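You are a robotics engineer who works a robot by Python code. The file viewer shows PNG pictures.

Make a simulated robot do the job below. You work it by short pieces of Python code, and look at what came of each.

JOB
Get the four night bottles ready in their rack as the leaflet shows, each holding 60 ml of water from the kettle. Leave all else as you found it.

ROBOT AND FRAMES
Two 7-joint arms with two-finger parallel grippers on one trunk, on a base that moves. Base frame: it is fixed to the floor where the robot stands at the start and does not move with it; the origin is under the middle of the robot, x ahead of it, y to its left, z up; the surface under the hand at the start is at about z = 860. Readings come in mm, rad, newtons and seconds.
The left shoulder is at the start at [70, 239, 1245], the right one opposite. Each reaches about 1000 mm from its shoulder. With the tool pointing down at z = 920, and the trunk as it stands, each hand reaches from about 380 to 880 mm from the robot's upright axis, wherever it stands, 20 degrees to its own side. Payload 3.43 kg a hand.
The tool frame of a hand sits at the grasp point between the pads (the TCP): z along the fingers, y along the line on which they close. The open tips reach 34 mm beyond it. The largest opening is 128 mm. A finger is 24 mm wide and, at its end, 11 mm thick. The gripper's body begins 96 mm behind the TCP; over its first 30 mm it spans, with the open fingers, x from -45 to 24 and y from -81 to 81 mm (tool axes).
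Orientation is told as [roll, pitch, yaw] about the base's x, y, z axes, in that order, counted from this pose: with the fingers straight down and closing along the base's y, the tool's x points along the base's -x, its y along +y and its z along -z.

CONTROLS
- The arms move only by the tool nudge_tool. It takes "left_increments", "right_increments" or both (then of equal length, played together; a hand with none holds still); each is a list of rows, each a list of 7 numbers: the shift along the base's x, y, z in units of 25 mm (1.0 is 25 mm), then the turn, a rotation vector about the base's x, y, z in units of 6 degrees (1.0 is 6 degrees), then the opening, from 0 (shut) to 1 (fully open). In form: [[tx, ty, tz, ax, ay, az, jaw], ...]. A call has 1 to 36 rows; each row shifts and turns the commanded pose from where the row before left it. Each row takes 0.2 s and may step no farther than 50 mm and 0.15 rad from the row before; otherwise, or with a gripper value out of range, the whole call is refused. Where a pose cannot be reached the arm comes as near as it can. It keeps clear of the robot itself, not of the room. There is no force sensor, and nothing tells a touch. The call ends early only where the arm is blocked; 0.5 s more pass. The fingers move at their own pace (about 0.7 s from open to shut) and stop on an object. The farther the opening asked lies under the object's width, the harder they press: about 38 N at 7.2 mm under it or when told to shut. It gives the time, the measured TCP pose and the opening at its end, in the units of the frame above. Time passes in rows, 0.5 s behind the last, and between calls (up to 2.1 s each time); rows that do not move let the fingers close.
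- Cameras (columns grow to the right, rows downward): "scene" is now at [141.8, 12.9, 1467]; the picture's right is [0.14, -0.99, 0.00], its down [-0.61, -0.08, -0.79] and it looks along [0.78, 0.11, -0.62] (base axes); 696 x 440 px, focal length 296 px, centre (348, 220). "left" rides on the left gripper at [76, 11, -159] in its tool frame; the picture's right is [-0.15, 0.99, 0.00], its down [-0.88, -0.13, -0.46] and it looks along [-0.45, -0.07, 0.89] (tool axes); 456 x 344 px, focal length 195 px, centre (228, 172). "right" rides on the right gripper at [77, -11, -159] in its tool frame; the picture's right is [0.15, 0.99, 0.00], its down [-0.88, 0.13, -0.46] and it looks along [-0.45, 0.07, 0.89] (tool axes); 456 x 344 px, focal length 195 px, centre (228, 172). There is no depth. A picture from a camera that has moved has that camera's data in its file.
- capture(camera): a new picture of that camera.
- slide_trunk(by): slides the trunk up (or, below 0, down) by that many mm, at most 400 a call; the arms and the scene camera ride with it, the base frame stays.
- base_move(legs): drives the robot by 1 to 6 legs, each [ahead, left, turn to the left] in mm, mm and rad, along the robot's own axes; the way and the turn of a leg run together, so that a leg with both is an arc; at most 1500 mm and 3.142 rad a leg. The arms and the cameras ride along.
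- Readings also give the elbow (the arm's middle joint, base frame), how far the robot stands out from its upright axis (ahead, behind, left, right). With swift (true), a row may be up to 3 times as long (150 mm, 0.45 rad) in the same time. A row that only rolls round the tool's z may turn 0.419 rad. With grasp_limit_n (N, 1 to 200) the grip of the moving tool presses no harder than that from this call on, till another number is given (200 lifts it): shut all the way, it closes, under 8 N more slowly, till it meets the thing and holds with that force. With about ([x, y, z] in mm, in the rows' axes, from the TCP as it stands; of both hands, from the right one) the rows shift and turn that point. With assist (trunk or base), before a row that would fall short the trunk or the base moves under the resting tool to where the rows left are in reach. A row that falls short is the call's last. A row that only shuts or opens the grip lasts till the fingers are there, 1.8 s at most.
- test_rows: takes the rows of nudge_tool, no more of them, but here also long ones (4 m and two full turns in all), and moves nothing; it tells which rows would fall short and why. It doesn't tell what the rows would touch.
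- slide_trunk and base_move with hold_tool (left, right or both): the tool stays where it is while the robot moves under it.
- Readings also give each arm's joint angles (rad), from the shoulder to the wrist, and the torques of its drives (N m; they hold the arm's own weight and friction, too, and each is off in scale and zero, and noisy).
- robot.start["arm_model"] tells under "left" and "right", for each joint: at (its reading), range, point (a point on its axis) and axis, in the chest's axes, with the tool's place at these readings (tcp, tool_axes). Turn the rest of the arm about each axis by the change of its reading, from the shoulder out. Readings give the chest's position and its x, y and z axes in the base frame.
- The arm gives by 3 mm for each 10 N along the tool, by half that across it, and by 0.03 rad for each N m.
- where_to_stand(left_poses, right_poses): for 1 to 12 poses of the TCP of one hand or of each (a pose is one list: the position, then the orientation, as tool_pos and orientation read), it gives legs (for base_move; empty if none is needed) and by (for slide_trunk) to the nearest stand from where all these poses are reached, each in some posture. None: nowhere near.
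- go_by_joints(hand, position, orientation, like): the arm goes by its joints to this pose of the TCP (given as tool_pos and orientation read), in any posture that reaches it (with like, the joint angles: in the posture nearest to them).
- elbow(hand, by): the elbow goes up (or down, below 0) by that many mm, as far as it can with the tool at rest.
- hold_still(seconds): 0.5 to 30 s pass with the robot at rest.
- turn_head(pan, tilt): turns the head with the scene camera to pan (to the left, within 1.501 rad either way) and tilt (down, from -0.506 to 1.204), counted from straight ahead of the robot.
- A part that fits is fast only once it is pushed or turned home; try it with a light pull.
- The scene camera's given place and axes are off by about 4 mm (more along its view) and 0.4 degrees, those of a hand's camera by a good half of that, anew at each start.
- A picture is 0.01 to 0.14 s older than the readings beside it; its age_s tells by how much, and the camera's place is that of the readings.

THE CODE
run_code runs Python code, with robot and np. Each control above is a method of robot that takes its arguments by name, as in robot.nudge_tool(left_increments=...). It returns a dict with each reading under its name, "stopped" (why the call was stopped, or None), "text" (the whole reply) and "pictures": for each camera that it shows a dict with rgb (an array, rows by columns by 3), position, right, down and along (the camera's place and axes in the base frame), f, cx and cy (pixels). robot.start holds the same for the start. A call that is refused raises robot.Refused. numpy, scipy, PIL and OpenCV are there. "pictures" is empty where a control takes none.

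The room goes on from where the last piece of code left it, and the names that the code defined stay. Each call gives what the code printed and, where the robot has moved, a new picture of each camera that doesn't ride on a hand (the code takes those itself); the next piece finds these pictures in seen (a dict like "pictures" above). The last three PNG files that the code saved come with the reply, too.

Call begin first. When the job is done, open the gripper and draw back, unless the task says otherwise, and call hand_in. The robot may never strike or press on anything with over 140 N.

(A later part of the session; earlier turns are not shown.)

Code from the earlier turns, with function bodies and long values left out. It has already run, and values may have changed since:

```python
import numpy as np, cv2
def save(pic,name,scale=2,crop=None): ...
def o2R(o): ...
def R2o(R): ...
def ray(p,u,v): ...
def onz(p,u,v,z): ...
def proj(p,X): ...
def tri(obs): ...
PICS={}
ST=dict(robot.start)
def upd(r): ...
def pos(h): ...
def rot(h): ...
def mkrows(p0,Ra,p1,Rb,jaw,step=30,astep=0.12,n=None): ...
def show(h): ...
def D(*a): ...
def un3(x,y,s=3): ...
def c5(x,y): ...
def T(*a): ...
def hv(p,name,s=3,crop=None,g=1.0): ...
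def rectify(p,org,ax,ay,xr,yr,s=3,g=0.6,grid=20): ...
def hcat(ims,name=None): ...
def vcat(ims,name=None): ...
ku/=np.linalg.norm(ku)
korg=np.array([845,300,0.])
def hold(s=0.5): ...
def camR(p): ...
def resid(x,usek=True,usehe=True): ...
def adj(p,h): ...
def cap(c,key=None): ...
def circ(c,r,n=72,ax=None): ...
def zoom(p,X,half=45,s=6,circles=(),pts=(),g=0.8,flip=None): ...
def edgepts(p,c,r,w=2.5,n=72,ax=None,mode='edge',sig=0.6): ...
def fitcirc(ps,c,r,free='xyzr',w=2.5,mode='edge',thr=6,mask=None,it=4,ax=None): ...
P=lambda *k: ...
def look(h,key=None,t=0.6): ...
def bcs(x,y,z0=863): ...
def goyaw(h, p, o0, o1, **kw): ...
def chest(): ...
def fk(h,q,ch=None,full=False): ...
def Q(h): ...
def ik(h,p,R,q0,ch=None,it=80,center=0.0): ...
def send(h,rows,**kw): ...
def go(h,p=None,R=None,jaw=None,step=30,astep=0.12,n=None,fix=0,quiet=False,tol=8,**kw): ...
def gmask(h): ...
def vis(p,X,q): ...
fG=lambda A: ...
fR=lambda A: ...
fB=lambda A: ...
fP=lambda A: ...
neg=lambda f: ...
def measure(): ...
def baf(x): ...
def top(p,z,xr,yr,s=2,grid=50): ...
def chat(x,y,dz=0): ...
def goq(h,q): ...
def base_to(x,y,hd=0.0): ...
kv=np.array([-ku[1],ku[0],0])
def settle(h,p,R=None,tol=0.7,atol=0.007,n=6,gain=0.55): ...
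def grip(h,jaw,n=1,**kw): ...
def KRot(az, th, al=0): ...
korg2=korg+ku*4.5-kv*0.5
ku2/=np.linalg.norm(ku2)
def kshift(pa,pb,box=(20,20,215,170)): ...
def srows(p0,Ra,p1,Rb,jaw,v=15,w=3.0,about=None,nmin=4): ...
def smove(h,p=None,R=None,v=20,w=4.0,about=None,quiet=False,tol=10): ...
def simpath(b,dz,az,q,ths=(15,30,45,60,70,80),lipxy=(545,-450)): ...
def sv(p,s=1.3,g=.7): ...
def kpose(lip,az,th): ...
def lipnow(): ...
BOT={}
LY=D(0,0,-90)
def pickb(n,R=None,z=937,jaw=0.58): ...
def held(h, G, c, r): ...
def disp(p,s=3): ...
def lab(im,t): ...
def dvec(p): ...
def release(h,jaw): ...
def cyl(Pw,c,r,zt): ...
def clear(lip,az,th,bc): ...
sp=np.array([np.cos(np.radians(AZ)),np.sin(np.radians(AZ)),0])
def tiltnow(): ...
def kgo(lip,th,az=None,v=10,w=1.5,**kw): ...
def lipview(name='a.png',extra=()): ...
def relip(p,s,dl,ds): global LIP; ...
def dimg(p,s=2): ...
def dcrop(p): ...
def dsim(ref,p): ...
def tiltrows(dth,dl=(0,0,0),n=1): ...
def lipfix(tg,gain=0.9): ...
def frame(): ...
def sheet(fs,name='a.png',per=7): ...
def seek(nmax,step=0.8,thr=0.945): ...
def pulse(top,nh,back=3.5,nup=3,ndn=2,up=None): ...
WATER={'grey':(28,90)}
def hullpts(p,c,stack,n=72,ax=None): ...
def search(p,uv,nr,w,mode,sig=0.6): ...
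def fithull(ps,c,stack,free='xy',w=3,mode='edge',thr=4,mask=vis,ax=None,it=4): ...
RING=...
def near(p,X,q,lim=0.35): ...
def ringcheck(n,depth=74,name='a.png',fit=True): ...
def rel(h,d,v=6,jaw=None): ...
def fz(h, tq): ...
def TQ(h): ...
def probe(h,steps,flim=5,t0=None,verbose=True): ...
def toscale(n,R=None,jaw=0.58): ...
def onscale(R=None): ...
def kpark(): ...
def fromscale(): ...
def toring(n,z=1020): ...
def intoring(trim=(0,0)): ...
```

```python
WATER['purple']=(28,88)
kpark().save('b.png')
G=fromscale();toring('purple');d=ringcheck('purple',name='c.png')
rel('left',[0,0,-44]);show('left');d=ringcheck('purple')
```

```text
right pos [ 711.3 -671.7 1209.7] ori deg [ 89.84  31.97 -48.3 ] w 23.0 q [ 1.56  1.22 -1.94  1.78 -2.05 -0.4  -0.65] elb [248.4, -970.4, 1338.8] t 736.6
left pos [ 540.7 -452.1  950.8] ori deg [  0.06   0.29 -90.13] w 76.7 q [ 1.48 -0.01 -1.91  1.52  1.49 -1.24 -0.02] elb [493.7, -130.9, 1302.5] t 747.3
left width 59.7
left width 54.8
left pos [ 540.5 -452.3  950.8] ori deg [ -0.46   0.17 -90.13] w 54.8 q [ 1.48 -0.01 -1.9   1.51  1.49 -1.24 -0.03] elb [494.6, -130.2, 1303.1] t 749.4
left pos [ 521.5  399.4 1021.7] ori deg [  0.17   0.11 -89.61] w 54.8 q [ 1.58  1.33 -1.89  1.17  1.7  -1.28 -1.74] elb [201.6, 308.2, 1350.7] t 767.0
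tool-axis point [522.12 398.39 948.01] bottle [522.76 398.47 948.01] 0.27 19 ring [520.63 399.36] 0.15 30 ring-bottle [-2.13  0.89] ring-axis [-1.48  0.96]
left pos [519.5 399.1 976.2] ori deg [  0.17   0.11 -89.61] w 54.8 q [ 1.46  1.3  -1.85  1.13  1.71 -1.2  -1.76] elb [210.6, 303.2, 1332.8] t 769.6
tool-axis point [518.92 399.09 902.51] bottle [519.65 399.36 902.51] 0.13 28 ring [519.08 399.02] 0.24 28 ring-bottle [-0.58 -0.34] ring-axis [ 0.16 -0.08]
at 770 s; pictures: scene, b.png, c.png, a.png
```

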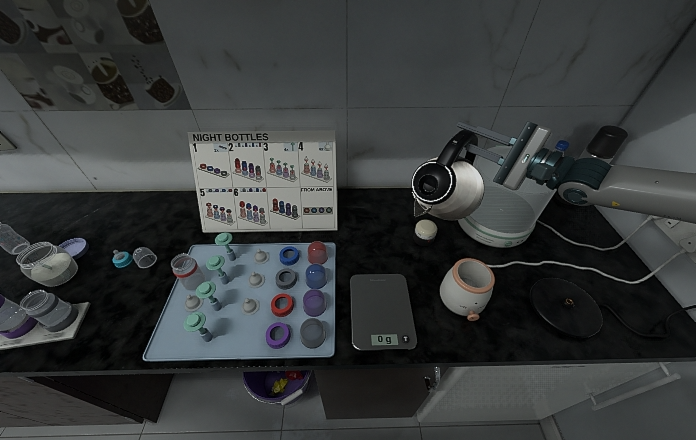

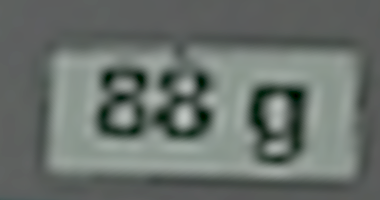

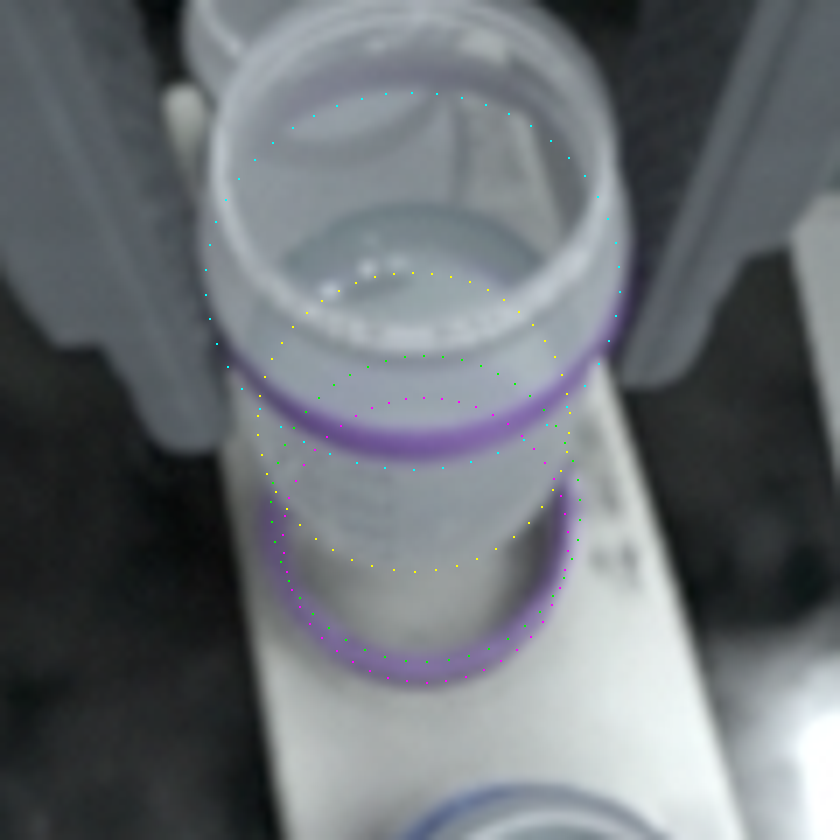

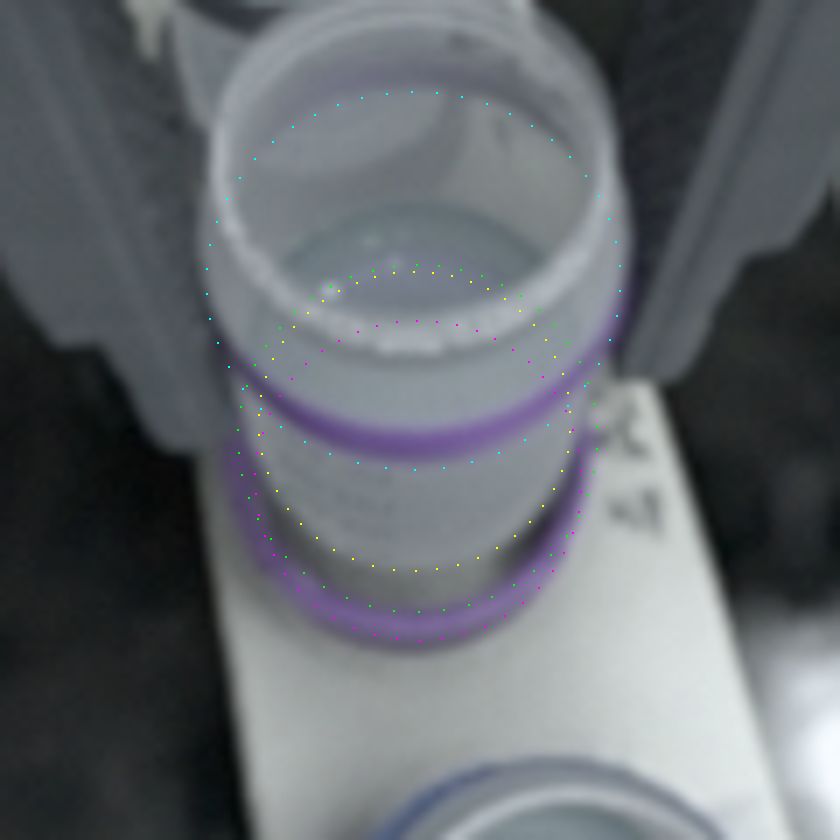

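```python
ok=intoring((0.7,1.8))
if ok:
    rel('left',[0,0,1]);release('left',0.62)
    smove('left',pos('left')+[0,0,100],LY,v=15,quiet=True)
p=look('left');im1=zoom(p,[*RING['purple'],920],60,5)
hcat([im1]+([toscale('red')] if ok else []),'a.png')
```

```text
cmd 972.8 [520.8 400.8 970.9] F [ 0.1  0.  -0.1] w 54.8
cmd 968.8 [522.2 400.6 968.7] F [ 0.4 -0.1 -0.6] w 54.8
cmd 964.8 [522.2 401.9 962.6] F [ 0.7 -0.3 -1. ] w 54.8
cmd 956.8 [521.3 402.  954.8] F [ 1.  -0.7 -1.5] w 54.8
cmd 950.8 [521.8 401.8 950.1] F [ 1.  -0.5 -1.3] w 54.8
cmd 947.8 [522.6 402.1 946.6] F [ 1.  -0.7 -1.2] w 54.8
cmd 945.8 [521.  400.6 944.9] F [ 1.1 -0.5 -0.4] w 54.8
cmd 943.8 [520.9 400.6 944.9] F [ 1.8 -0.9  2.2] w 54.8
cmd 941.8 [520.7 400.7 944.9] F [ 2.9 -1.9  5.9] w 54.8
seated True
left width 58.7
left width 79.6
at 792 s; pictures: scene, a.png
```

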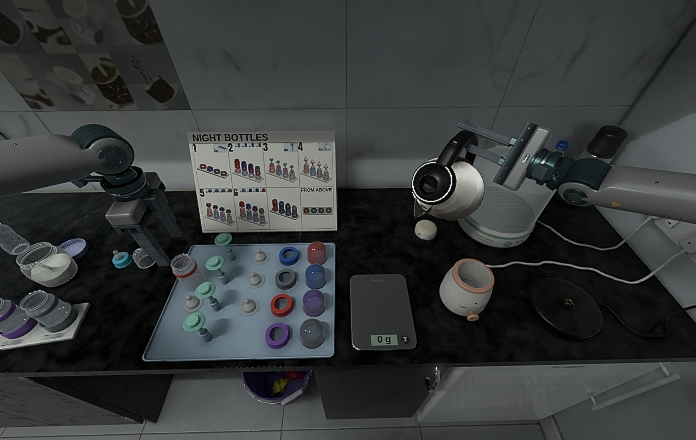

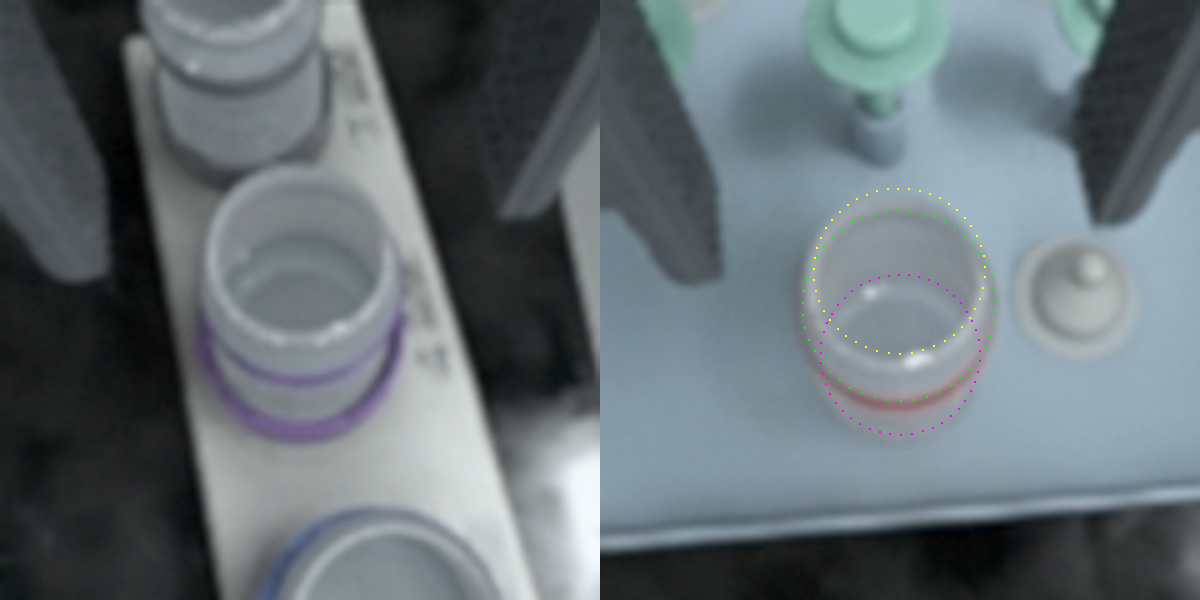

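```python
BOT['red'][:2]+=[0.8,1.7]
G=pickb('red',jaw=0.55);BC=np.array([540,-453.]);onscale()
AIM=np.r_[BC-sp[:2]*6,991]
kgo([*(AIM[:2]),1030],62);kgo(AIM+[0,0,2],70,v=6,w=1.2);hold(1);print(lipnow(),tiltnow(),ST['right_grip_width'])
p,s=lipview()
```

```text
left pos [612.4  24.8 937.8] ori deg [  0.     0.06 -90.07] w 70.6 q [ 1.44  0.9  -1.85  1.62  1.45 -1.18 -0.81] elb [356.9, 214.1, 1303.2] t 798.3
left width 59.7
left width 54.9
left pos [611.9  25.8 937.1] ori deg [ -0.29  -0.29 -90.01] w 54.9 q [ 1.43  0.9  -1.85  1.61  1.47 -1.18 -0.83] elb [358.8, 214.1, 1305.2] t 800.7
cmd 953.8 [ 540.1 -452.1  953.4] F [-0.4 -0.2  0. ] w 54.9
cmd 951.8 [ 540.  -453.5  952.6] F [-0.1 -0.1  0.1] w 54.9
cmd 950.3 [ 539.8 -453.6  952.5] F [ 0.3 -0.3  1.3] w 54.9
cmd 948.8 [ 540.1 -453.6  952.4] F [-1.4  1.2  6.3] w 54.9
left width 58.7
left width 79.7
right pos [ 645.6 -569.6 1181.7] ori deg [ 90.13  28.07 -47.9 ] w 23.0 q [ 1.28  1.2  -1.72  2.08 -1.28 -0.38 -1.65] elb [250.9, -963.4, 1294.1] t 831.7
right pos [ 630.2 -552.3 1161.1] ori deg [ 89.84  20.45 -47.73] w 23.0 q [ 1.26  1.17 -1.78  2.1  -1.24 -0.45 -1.87] elb [260.6, -960.5, 1292.9] t 834.2
[ 541.75 -456.17  992.62] 69.5450957090609 23.0
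at 835 s; pictures: scene, b.png, a.png
```

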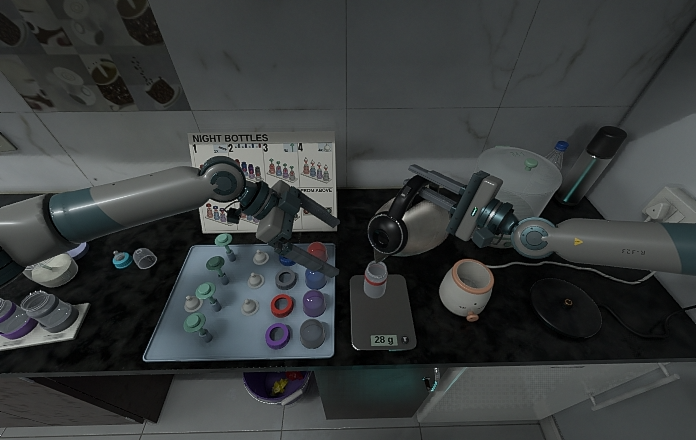

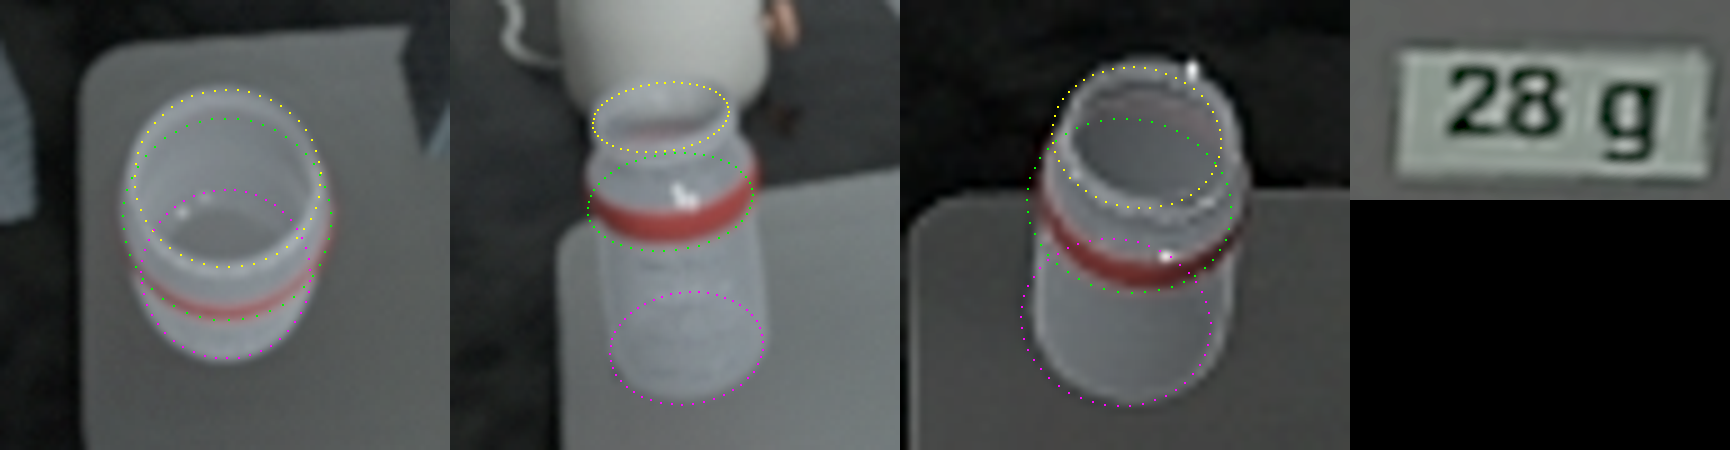

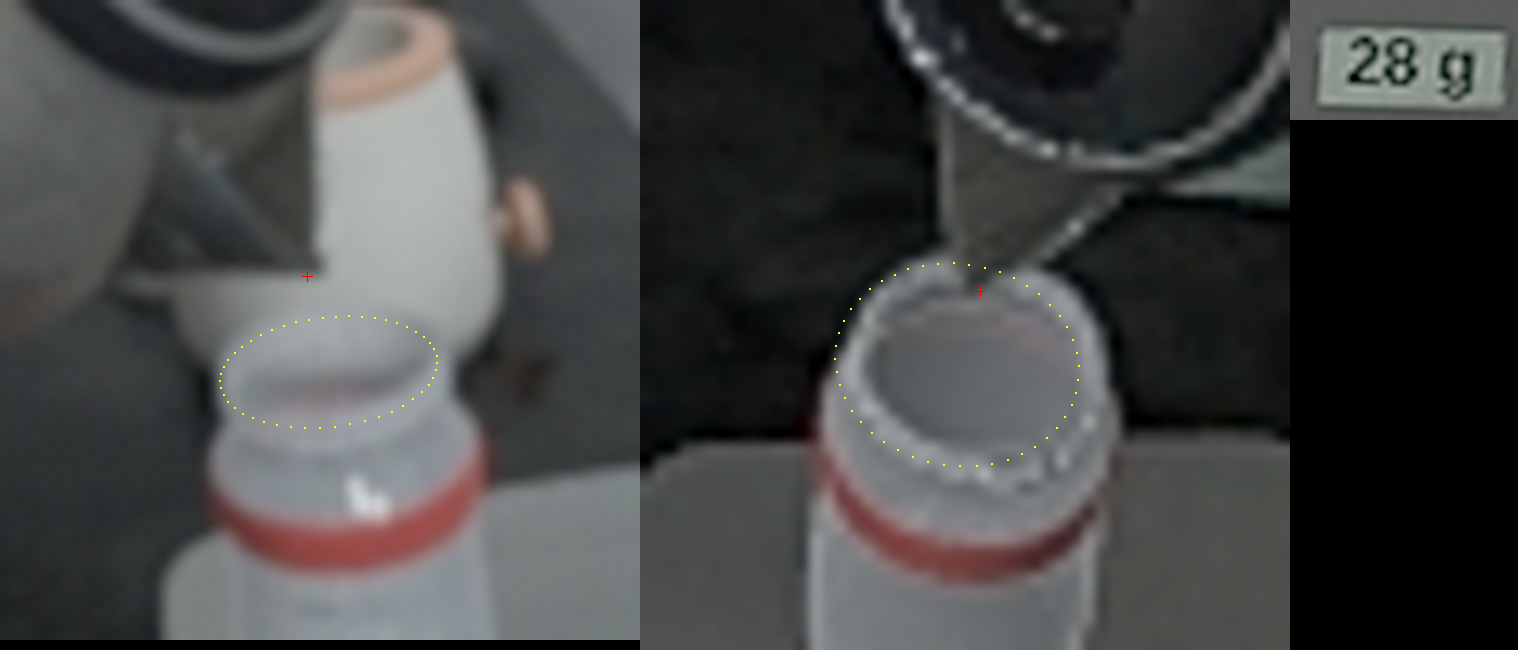

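```python
BC=np.array([540,-454.]);AIM=np.r_[BC-sp[:2]*7,991]
send('right',tiltrows(75-tiltnow(),(AIM-lipnow())*.8,6));hold(1);print(tiltnow(),lipnow(),ST['right_grip_width'],Q('right'))
pulse(79.3,14)
```

```text
75.27498061829105 [ 542.94 -459.07  989.94] 23.0 [ 1.31  1.17 -1.81  2.16 -1.12 -0.47 -2.08]
from 75.27 by 4.03 hold 14 -> 76.19; took 4.3 [ 544.94 -460.4   989.96] 23.0
at 844 s; pictures: scene, a.png
```

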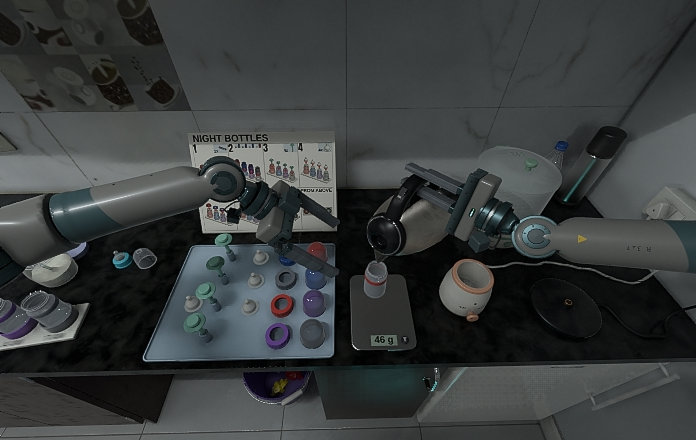

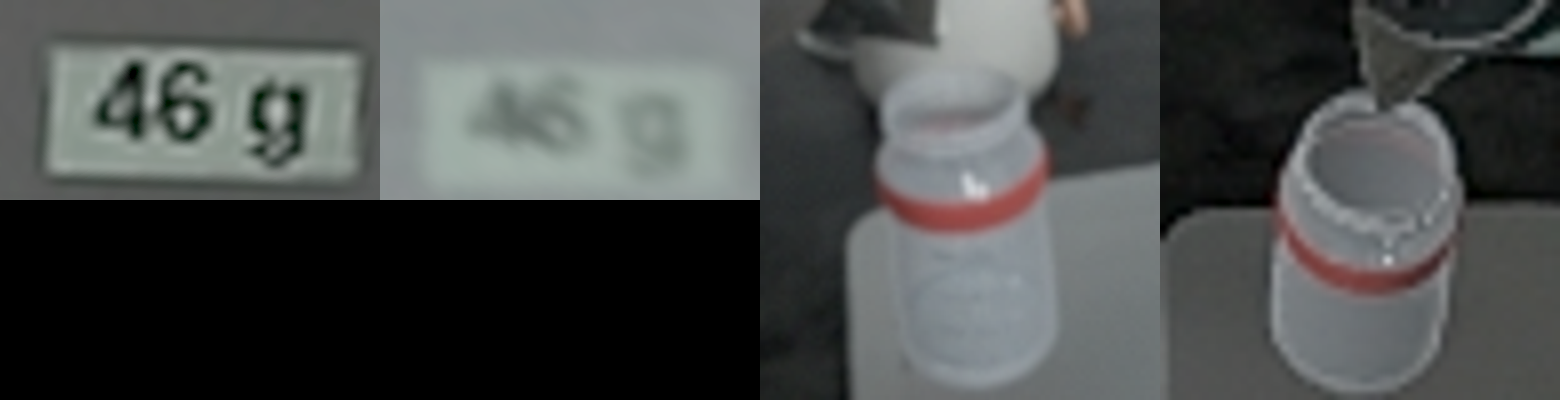

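```python
pulse(None,15,up=4.7)
```

```text
from 76.19 by 4.70 hold 15 -> 77.17; took 4.6 [ 546.25 -459.    991.12] 23.0
at 851 s; pictures: scene, a.png
```

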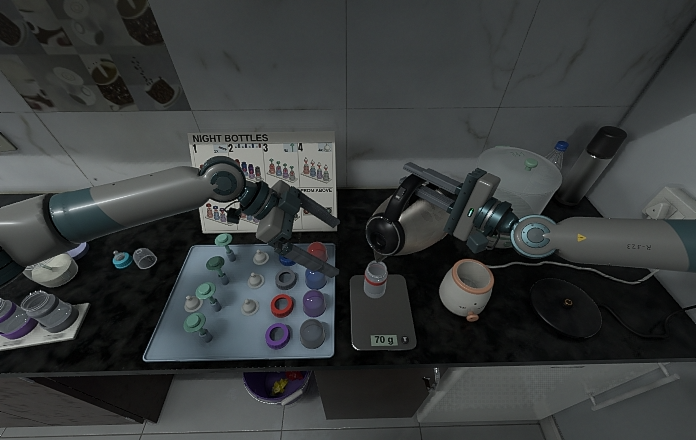

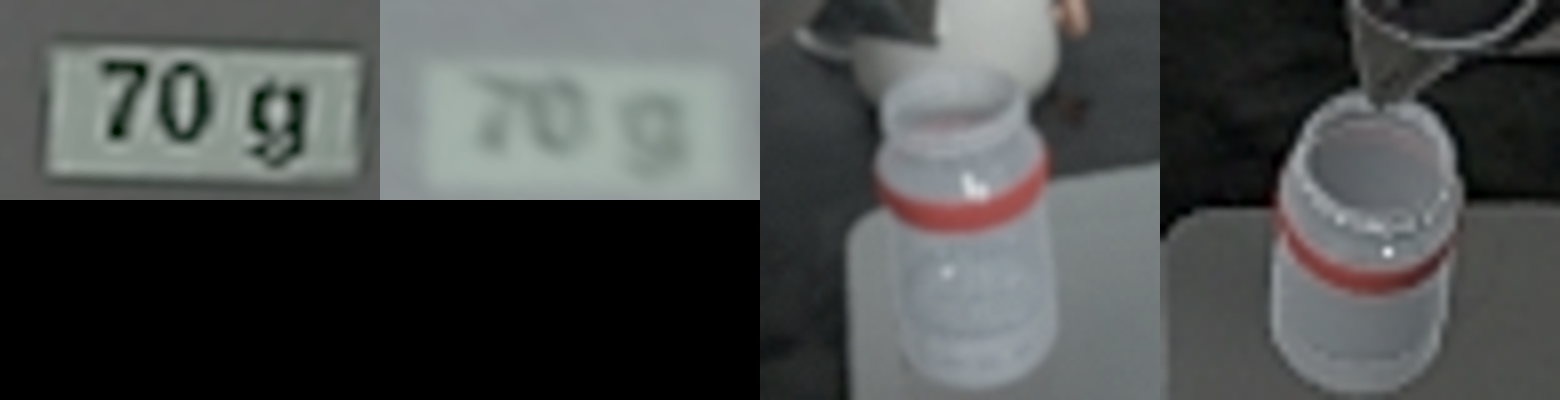

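```python
pulse(None,12,up=4.05)
```

```text
from 77.17 by 4.05 hold 12 -> 77.51; took 4.0 [ 543.67 -459.89  991.88] 23.0
at 857 s; pictures: scene, a.png
```

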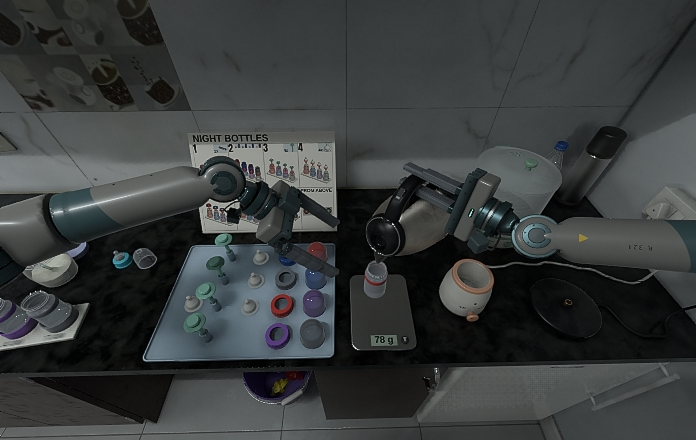

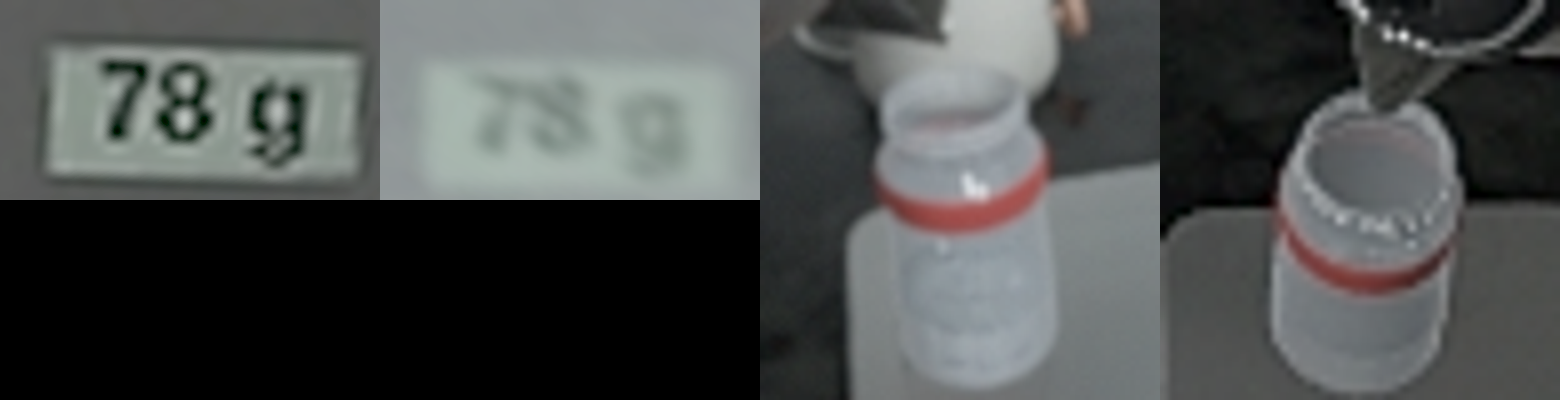

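```python
pulse(None,10,up=3.95)
```

```text
from 77.51 by 3.95 hold 10 -> 77.91; took 3.7 [ 544.17 -459.18  990.34] 23.0
at 863 s; pictures: scene, a.png
```

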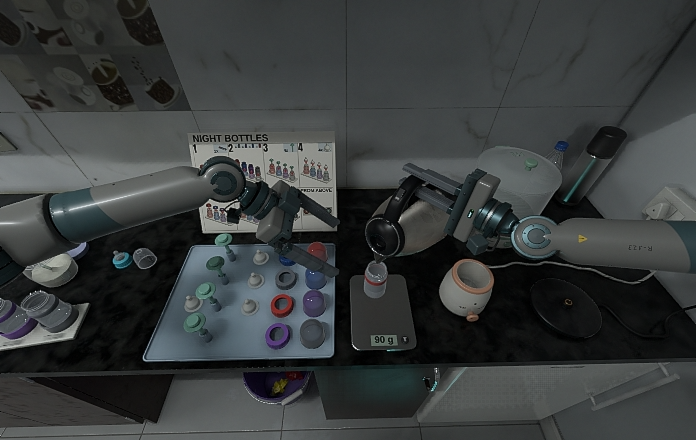

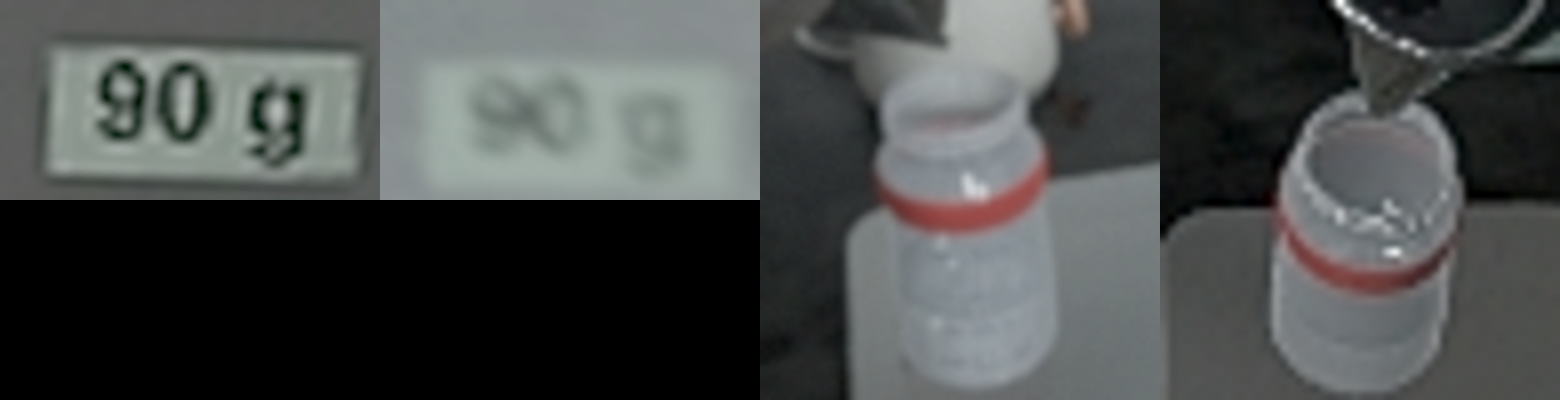

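```python
WATER['red']=(28,90)
kpark().save('b.png')
G=fromscale()
smove('left',[480,-30,1100],LY,v=22)
kgo([625,-520,1130],45,az=122,v=10,w=1.5)
smove('right',[670,-680,1255],KRot(108,25),v=12,w=1.5)
smove('right',[645,-570,1272],KRot(95,17),v=12,w=1.5)
p=look('right');print(ST['right_grip_width'],ST['right_joint torques'])
save(p,'a.png',2)
```

```text
right pos [ 711.1 -670.  1209.9] ori deg [ 89.84  31.86 -47.96] w 23.0 q [ 1.46  1.23 -1.82  1.77 -2.13 -0.38 -0.61] elb [248.0, -970.7, 1327.5] t 870.3
left pos [ 539.5 -454.3  952.3] ori deg [  0.     0.06 -89.84] w 76.7 q [ 1.42  0.01 -1.8   1.52  1.42 -1.33 -0.02] elb [491.1, -126.4, 1278.3] t 883.3
left width 59.8
left width 54.9
left pos [ 539.5 -454.4  951.6] ori deg [ -0.23   0.   -89.95] w 54.9 q [ 1.41  0.01 -1.8   1.52  1.42 -1.33 -0.03] elb [492.5, -127.7, 1273.5] t 885.5
left pos [ 479.3  -30.6 1098.3] ori deg [ -0.29   0.06 -90.01] w 54.9 q [ 1.7   1.07 -1.76  2.21  1.58 -1.48 -0.44] elb [300.3, 257.4, 1368.7] t 896.1
right pos [ 726.4 -679.2 1229.3] ori deg [ 90.18  44.98 -58.04] w 23.2 q [ 1.33  1.24 -1.58  1.87 -1.3  -0.23 -1.19] elb [238.9, -973.8, 1305.7] t 900.0
right pos [ 671.8 -679.2 1255.7] ori deg [ 89.67  64.86 -72.19] w 23.2 q [ 1.54  1.32 -1.8   2.19 -0.47 -0.61 -1.64] elb [211.2, -987.0, 1328.9] t 905.3
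right pos [ 642.2 -569.2 1272.8] ori deg [ 90.47  73.05 -84.45] w 23.2 q [ 1.58  0.98 -1.81  2.44 -0.21 -1.39 -1.71] elb [337.2, -913.8, 1329.5] t 909.2
23.2 [23.31, 0.34, 13.45, 1.82, -3.6, -0.66, 1.28]
at 910 s; pictures: scene, b.png, a.png
```

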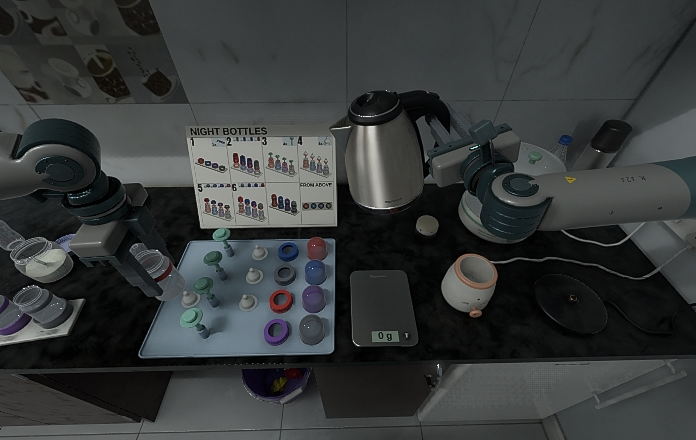

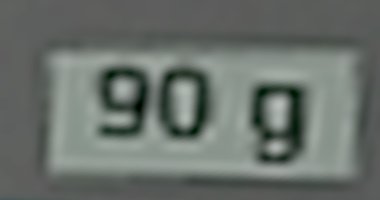

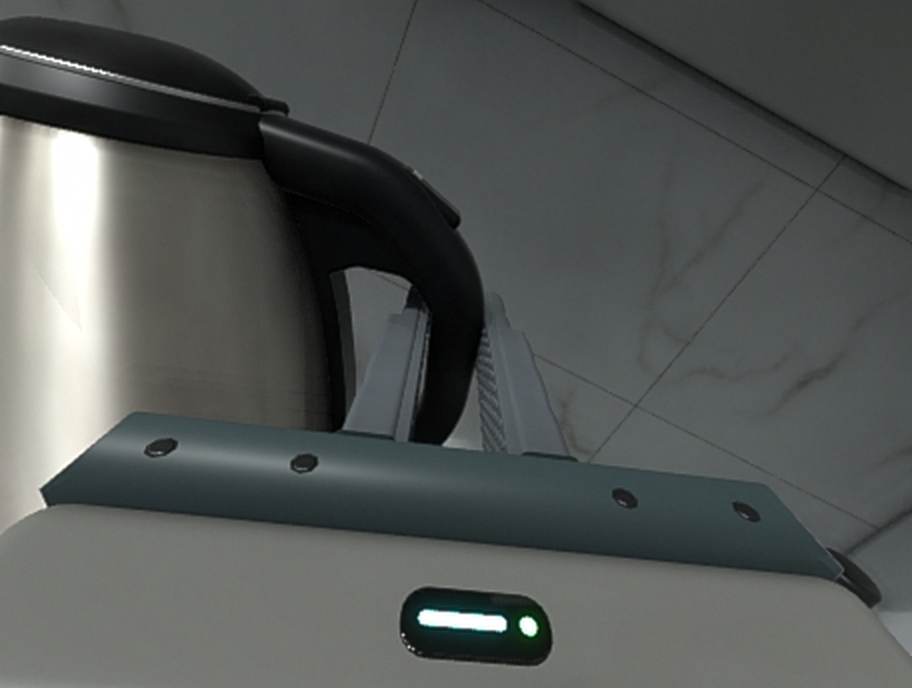

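```python
base_to(10,-40);base_to(40,258);show('left');show('right')
upd(robot.turn_head(pan=0.1,tilt=0.75))
smove('left',[*RING['red'],1066],LY,v=15,quiet=True);smove('left',[*RING['red'],1020],LY,v=10,quiet=True)
d=ringcheck('red',name='c.png')
rel('left',[0,0,-44]);show('left');d=ringcheck('red')
```

```text
base [13.4, -52.8, -0.006] None 
base [39.5, 262.4, -0.0] None 
left pos [ 519.6  571.9 1099.3] ori deg [ -0.17  -0.11 -90.41] w 54.9 q [ 1.75  1.07 -1.78  2.21  1.6  -1.47 -0.44] elb [345.4, 861.2, 1371.3] t 914.9
right pos [ 679.3   27.6 1272. ] ori deg [ 90.36  73.17 -85.2 ] w 22.9 q [ 1.58  0.99 -1.81  2.44 -0.21 -1.39 -1.71] elb [370.3, -318.3, 1329.8] t 914.9
tool-axis point [505.17 576.62 946.71] bottle [505.02 578.1  946.71] 0.24 25 ring [505.39 576.89] 0.25 34 ring-bottle [ 0.37 -1.21] ring-axis [0.23 0.27]
left pos [506.5 577.2 977.4] ori deg [  0.23  -0.11 -89.9 ] w 54.9 q [ 1.53  1.06 -1.91  2.19  1.32 -1.28 -0.4 ] elb [345.6, 861.1, 1318.0] t 922.0
tool-axis point [505.37 577.82 904.71] bottle [505.59 579.44 904.71] 0.15 26 ring [505.71 577.16] 0.25 34 ring-bottle [ 0.12 -2.28] ring-axis [ 0.34 -0.65]
at 923 s; pictures: scene, c.png, a.png
```

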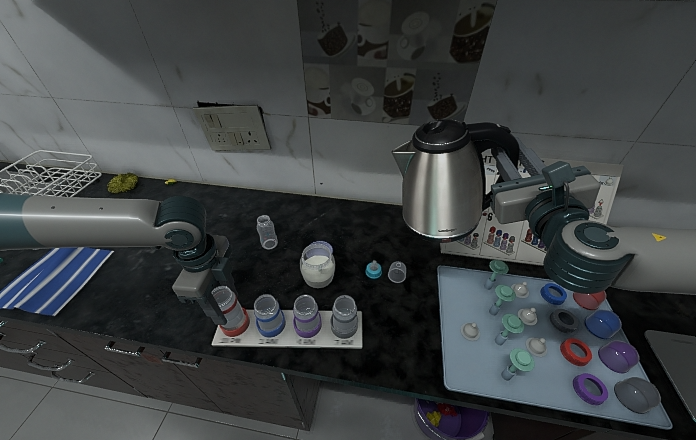

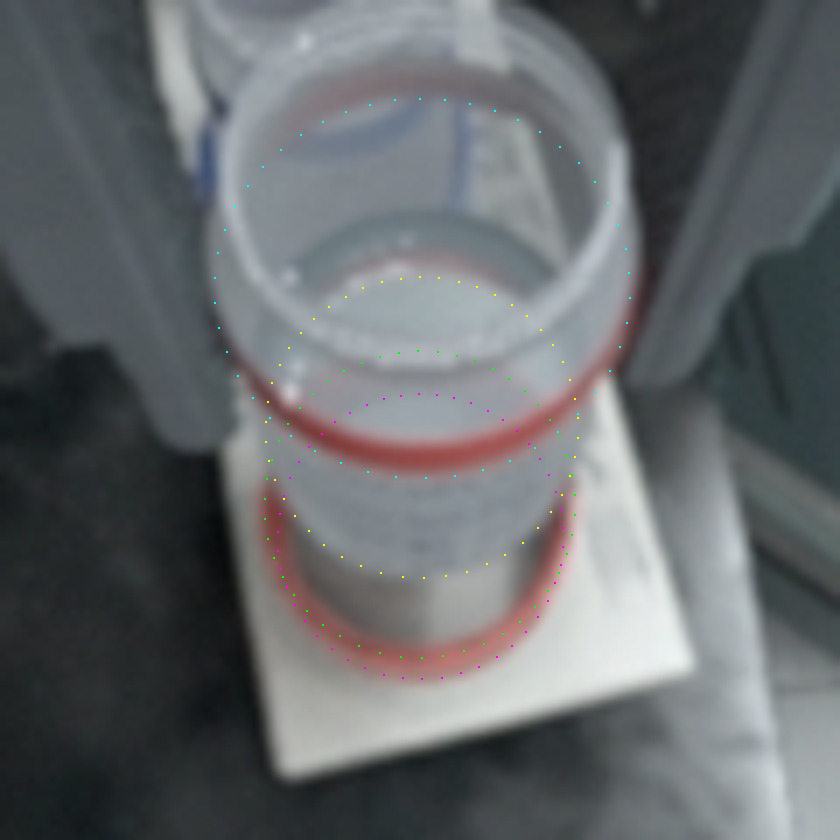

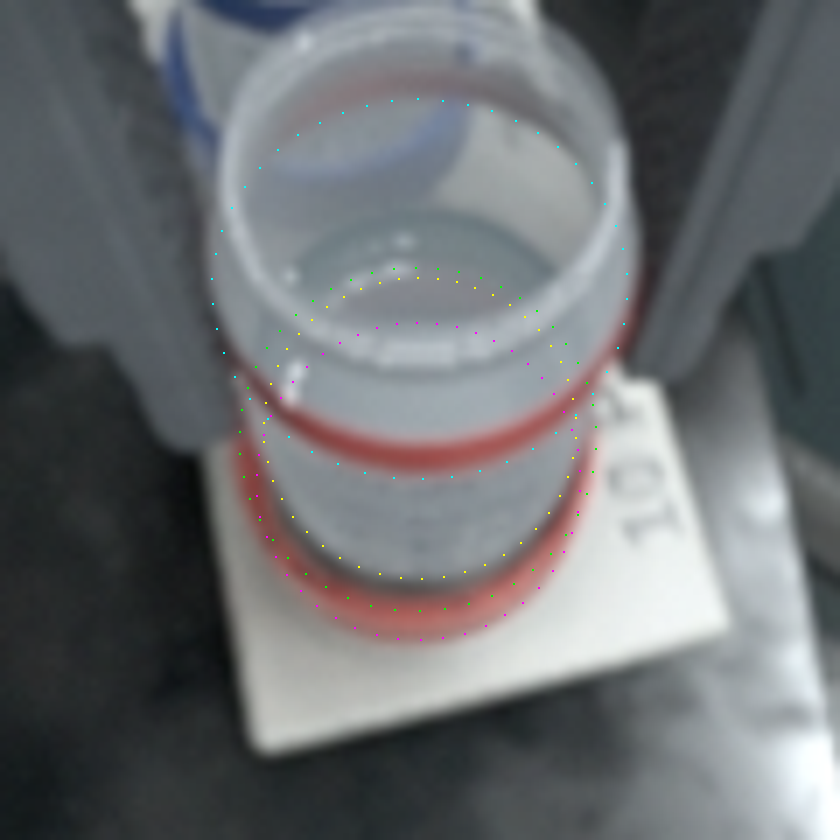

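```python
ok=intoring((0.6,-1.0))
if ok:
    rel('left',[0,0,1]);release('left',0.62)
    smove('left',pos('left')+[0,0,120],LY,v=15,quiet=True)
    go('left',[500,700,1120],LY,jaw=1.0,quiet=True)
smove('right',[700,40,1200],KRot(88,10),v=12,w=1.5)
r=upd(robot.slide_trunk(by=-60));show('right')
KH=korg+ku*206+[0,0,0]
smove('right',[790,92,1140],KRot(80.7,4.5),v=12,w=1.5)
smove('right',[KH[0],KH[1],1045],KRot(80.7,4.5),v=10,w=1.5)
p=look('right','h8');dz=pos('right')[2]-998.4
hcat([rectify(PICS['h4'],korg2,ku2,[0,0,1],(20,260),(920,1110),s=4,grid=10,g=.5),rectify(p,korg+[0,0,dz],ku,[0,0,1],(20,260),(920,1110),s=4,grid=10,g=.5)],'a.png')
print(ST['right_grip_width'],ST['right_joint torques'])
```

```text
cmd 970.8 [505.4 575.  971.1] F [ 0.2 -0.3 -0.4] w 54.9
cmd 966.8 [505.7 575.4 967.3] F [ 0.4 -0.1 -0.7] w 54.9
cmd 962.8 [506.7 574.9 963.6] F [ 0.9  0.6 -0.3] w 54.9
cmd 954.8 [505.6 577.  955.5] F [ 0.4 -0.1 -0.7] w 54.9
cmd 948.8 [504.9 575.9 949.3] F [ 0.6 -0.4 -1.4] w 54.9
cmd 945.8 [504.9 575.9 945.4] F [ 1.3  0.  -0.8] w 54.9
cmd 943.8 [505.4 575.3 945. ] F [-0.3  0.4  3.8] w 54.9
seated True
left width 58.8
left width 78.8
right pos [ 698.4   40.6 1200.3] ori deg [ 89.15  79.81 -93.05] w 22.9 q [ 1.37  0.84 -1.81  2.31 -0.37 -1.55 -1.56] elb [408.6, -280.3, 1276.5] t 941.7
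right pos [ 700.1   40.8 1140.1] ori deg [ 89.32  80.21 -92.65] w 23.0 q [ 1.39  0.84 -1.83  2.31 -0.36 -1.55 -1.54] elb [413.6, -273.4, 1225.4] t 943.1
right pos [ 790.2   91.8 1140.7] ori deg [ 89.55  85.43 -99.64] w 23.0 q [ 1.37  0.6  -1.72  1.99 -0.26 -1.59 -1.48] elb [472.8, -195.2, 1206.9] t 946.1
right pos [ 809.4   96.9 1042.8] ori deg [ 90.01  85.43 -99.29] w 23.3 q [ 1.25  0.53 -1.79  1.8  -0.39 -1.51 -1.35] elb [474.4, -169.9, 1156.7] t 949.4
23.3 [32.19, -0.25, 14.65, 3.11, -3.69, -1.23, 1.4]
at 950 s; pictures: scene, a.png
```

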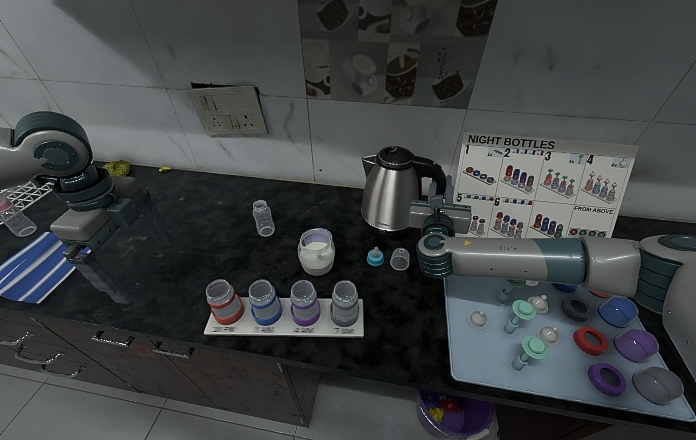

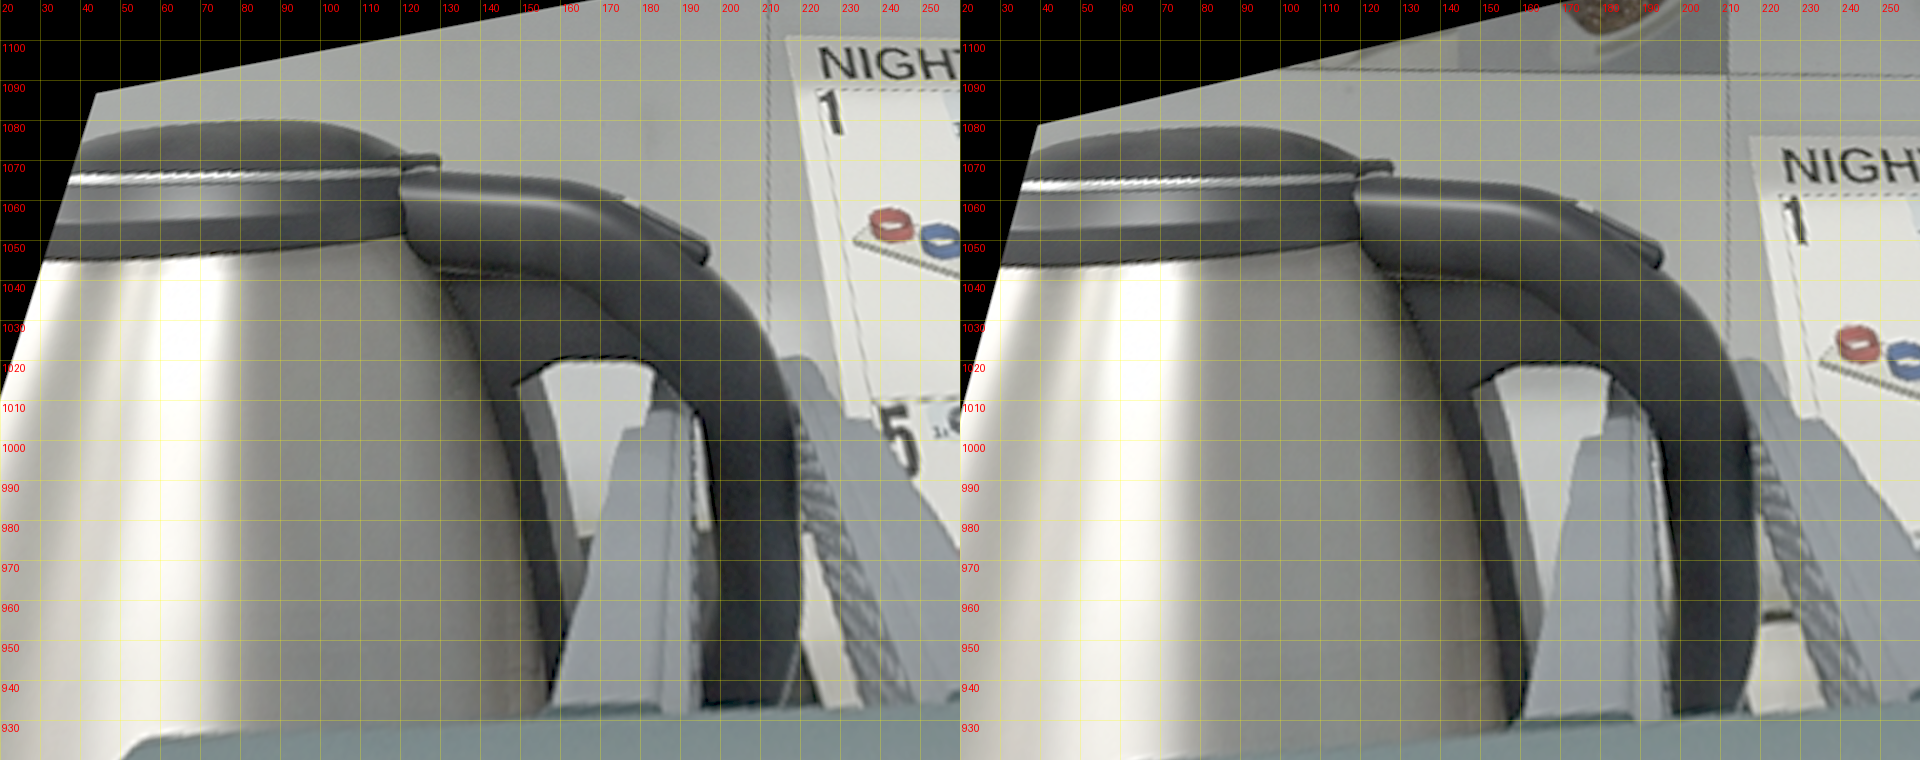

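```python
smove('right',[KH[0],KH[1],1010],KRot(80.7,4.5),v=6);rel('right',[0,0,-2]);hold(0.6)
probe('right',[3,2,2,2,2,2,2,2,2],flim=8)
show('right');print(ST['right_joint torques'])
```

```text
right pos [ 812.8   96.4 1011.6] ori deg [ 90.36  85.37 -98.84] w 23.3 q [ 1.2   0.52 -1.8   1.73 -0.44 -1.49 -1.31] elb [467.1, -165.0, 1137.6] t 952.2
cmd 1004.3 [ 813.7   96.1 1005.8] F [ 0.5  0.  -0.1] w 23.3
cmd 1002.3 [ 813.2   96.2 1004. ] F [ 1.5 -0.2 -0.5] w 23.3
cmd 1000.3 [ 813.5   95.3 1001.7] F [-0.2 -0.2 -0.9] w 23.3
cmd 998.3 [814.2  94.8 999.8] F [ 0.3  0.1 -0.9] w 23.3
cmd 996.3 [814.8  95.6 998.4] F [ 1.2 -1.4  4.6] w 23.3
cmd 994.3 [814.8  95.6 998.4] F [ 2.5 -2.5  6.8] w 23.3
cmd 992.3 [814.6  95.3 998.2] F [-0.  -2.6 13.7] w 23.3
right pos [814.6  95.3 998.2] ori deg [ 92.3   85.94 -97.06] w 23.3 q [ 1.18  0.51 -1.8   1.7  -0.46 -1.48 -1.28] elb [468.8, -160.4, 1128.4] t 960.8
[22.91, -1.01, 7.59, 3.5, -0.91, 0.31, 0.94]
at 961 s; pictures: scene
```

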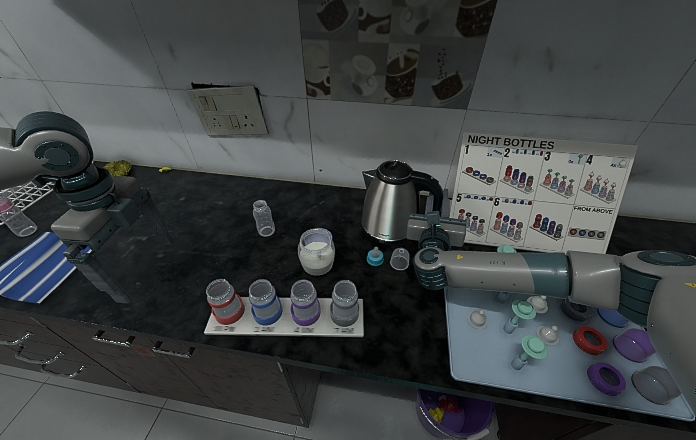

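```python
rel('right',[0,0,2]);grip('right',0.2);grip('right',0.26);grip('right',0.345);hold(0.5);show('right')
p=cap('right');rectify(p,korg,ku,[0,0,1],(20,260),(920,1110),s=4,grid=10,g=.5).save('a.png')
rel('right',-kv*75,v=8);show('right')
rel('right',[-20,0,130],v=20)
r=upd(robot.elbow(hand='right',by=100));show('right')
go('right',[650,100,1170],D(0,0,170.7),jaw=1.0)
goyaw('right',[600,-50,1100],(0,0,170.7),(0,0,0));show('right')
s=cap('scene')
hcat([rectify(q,korg,ku,[0,0,1],(-40,260),(800,1110),s=2.5,grid=20,g=.5) for q in(PICS['home_scene'],s)],'b.png')
```

```text
right width 25.4
right width 33.4
right width 44.4
right pos [814.   96.6 996.6] ori deg [ 89.9   85.43 -99.41] w 44.4 q [ 1.18  0.51 -1.8   1.69 -0.46 -1.47 -1.29] elb [466.9, -158.9, 1127.7] t 964.4
right pos [740.  107.7 996. ] ori deg [ 89.61  85.31 -99.69] w 44.4 q [ 1.13  0.53 -1.83  1.9  -0.51 -1.66 -1.35] elb [454.4, -169.2, 1111.3] t 966.9
right pos [ 717.5  107.2 1123.8] ori deg [ 90.76  85.49 -98.72] w 44.4 q [ 1.61  0.49 -2.12  2.17 -0.15 -1.87 -1.18] elb [501.5, -154.0, 1282.6] t 970.3
right pos [ 652.3  101.2 1171.8] ori deg [  0.11   0.4  170.91] w 127.8 q [ 1.81  0.58 -1.58  1.7   1.78 -1.67 -1.86] elb [474.4, -189.6, 1370.8] t 974.2
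right pos [ 601.5  -51.4 1097.9] ori deg [-0.29  0.   -0.11] w 127.8 q [ 1.84  0.95 -1.79  1.93  1.71 -1.52  0.96] elb [374.2, -305.3, 1349.4] t 980.6
at 981 s; pictures: scene, a.png, b.png
```

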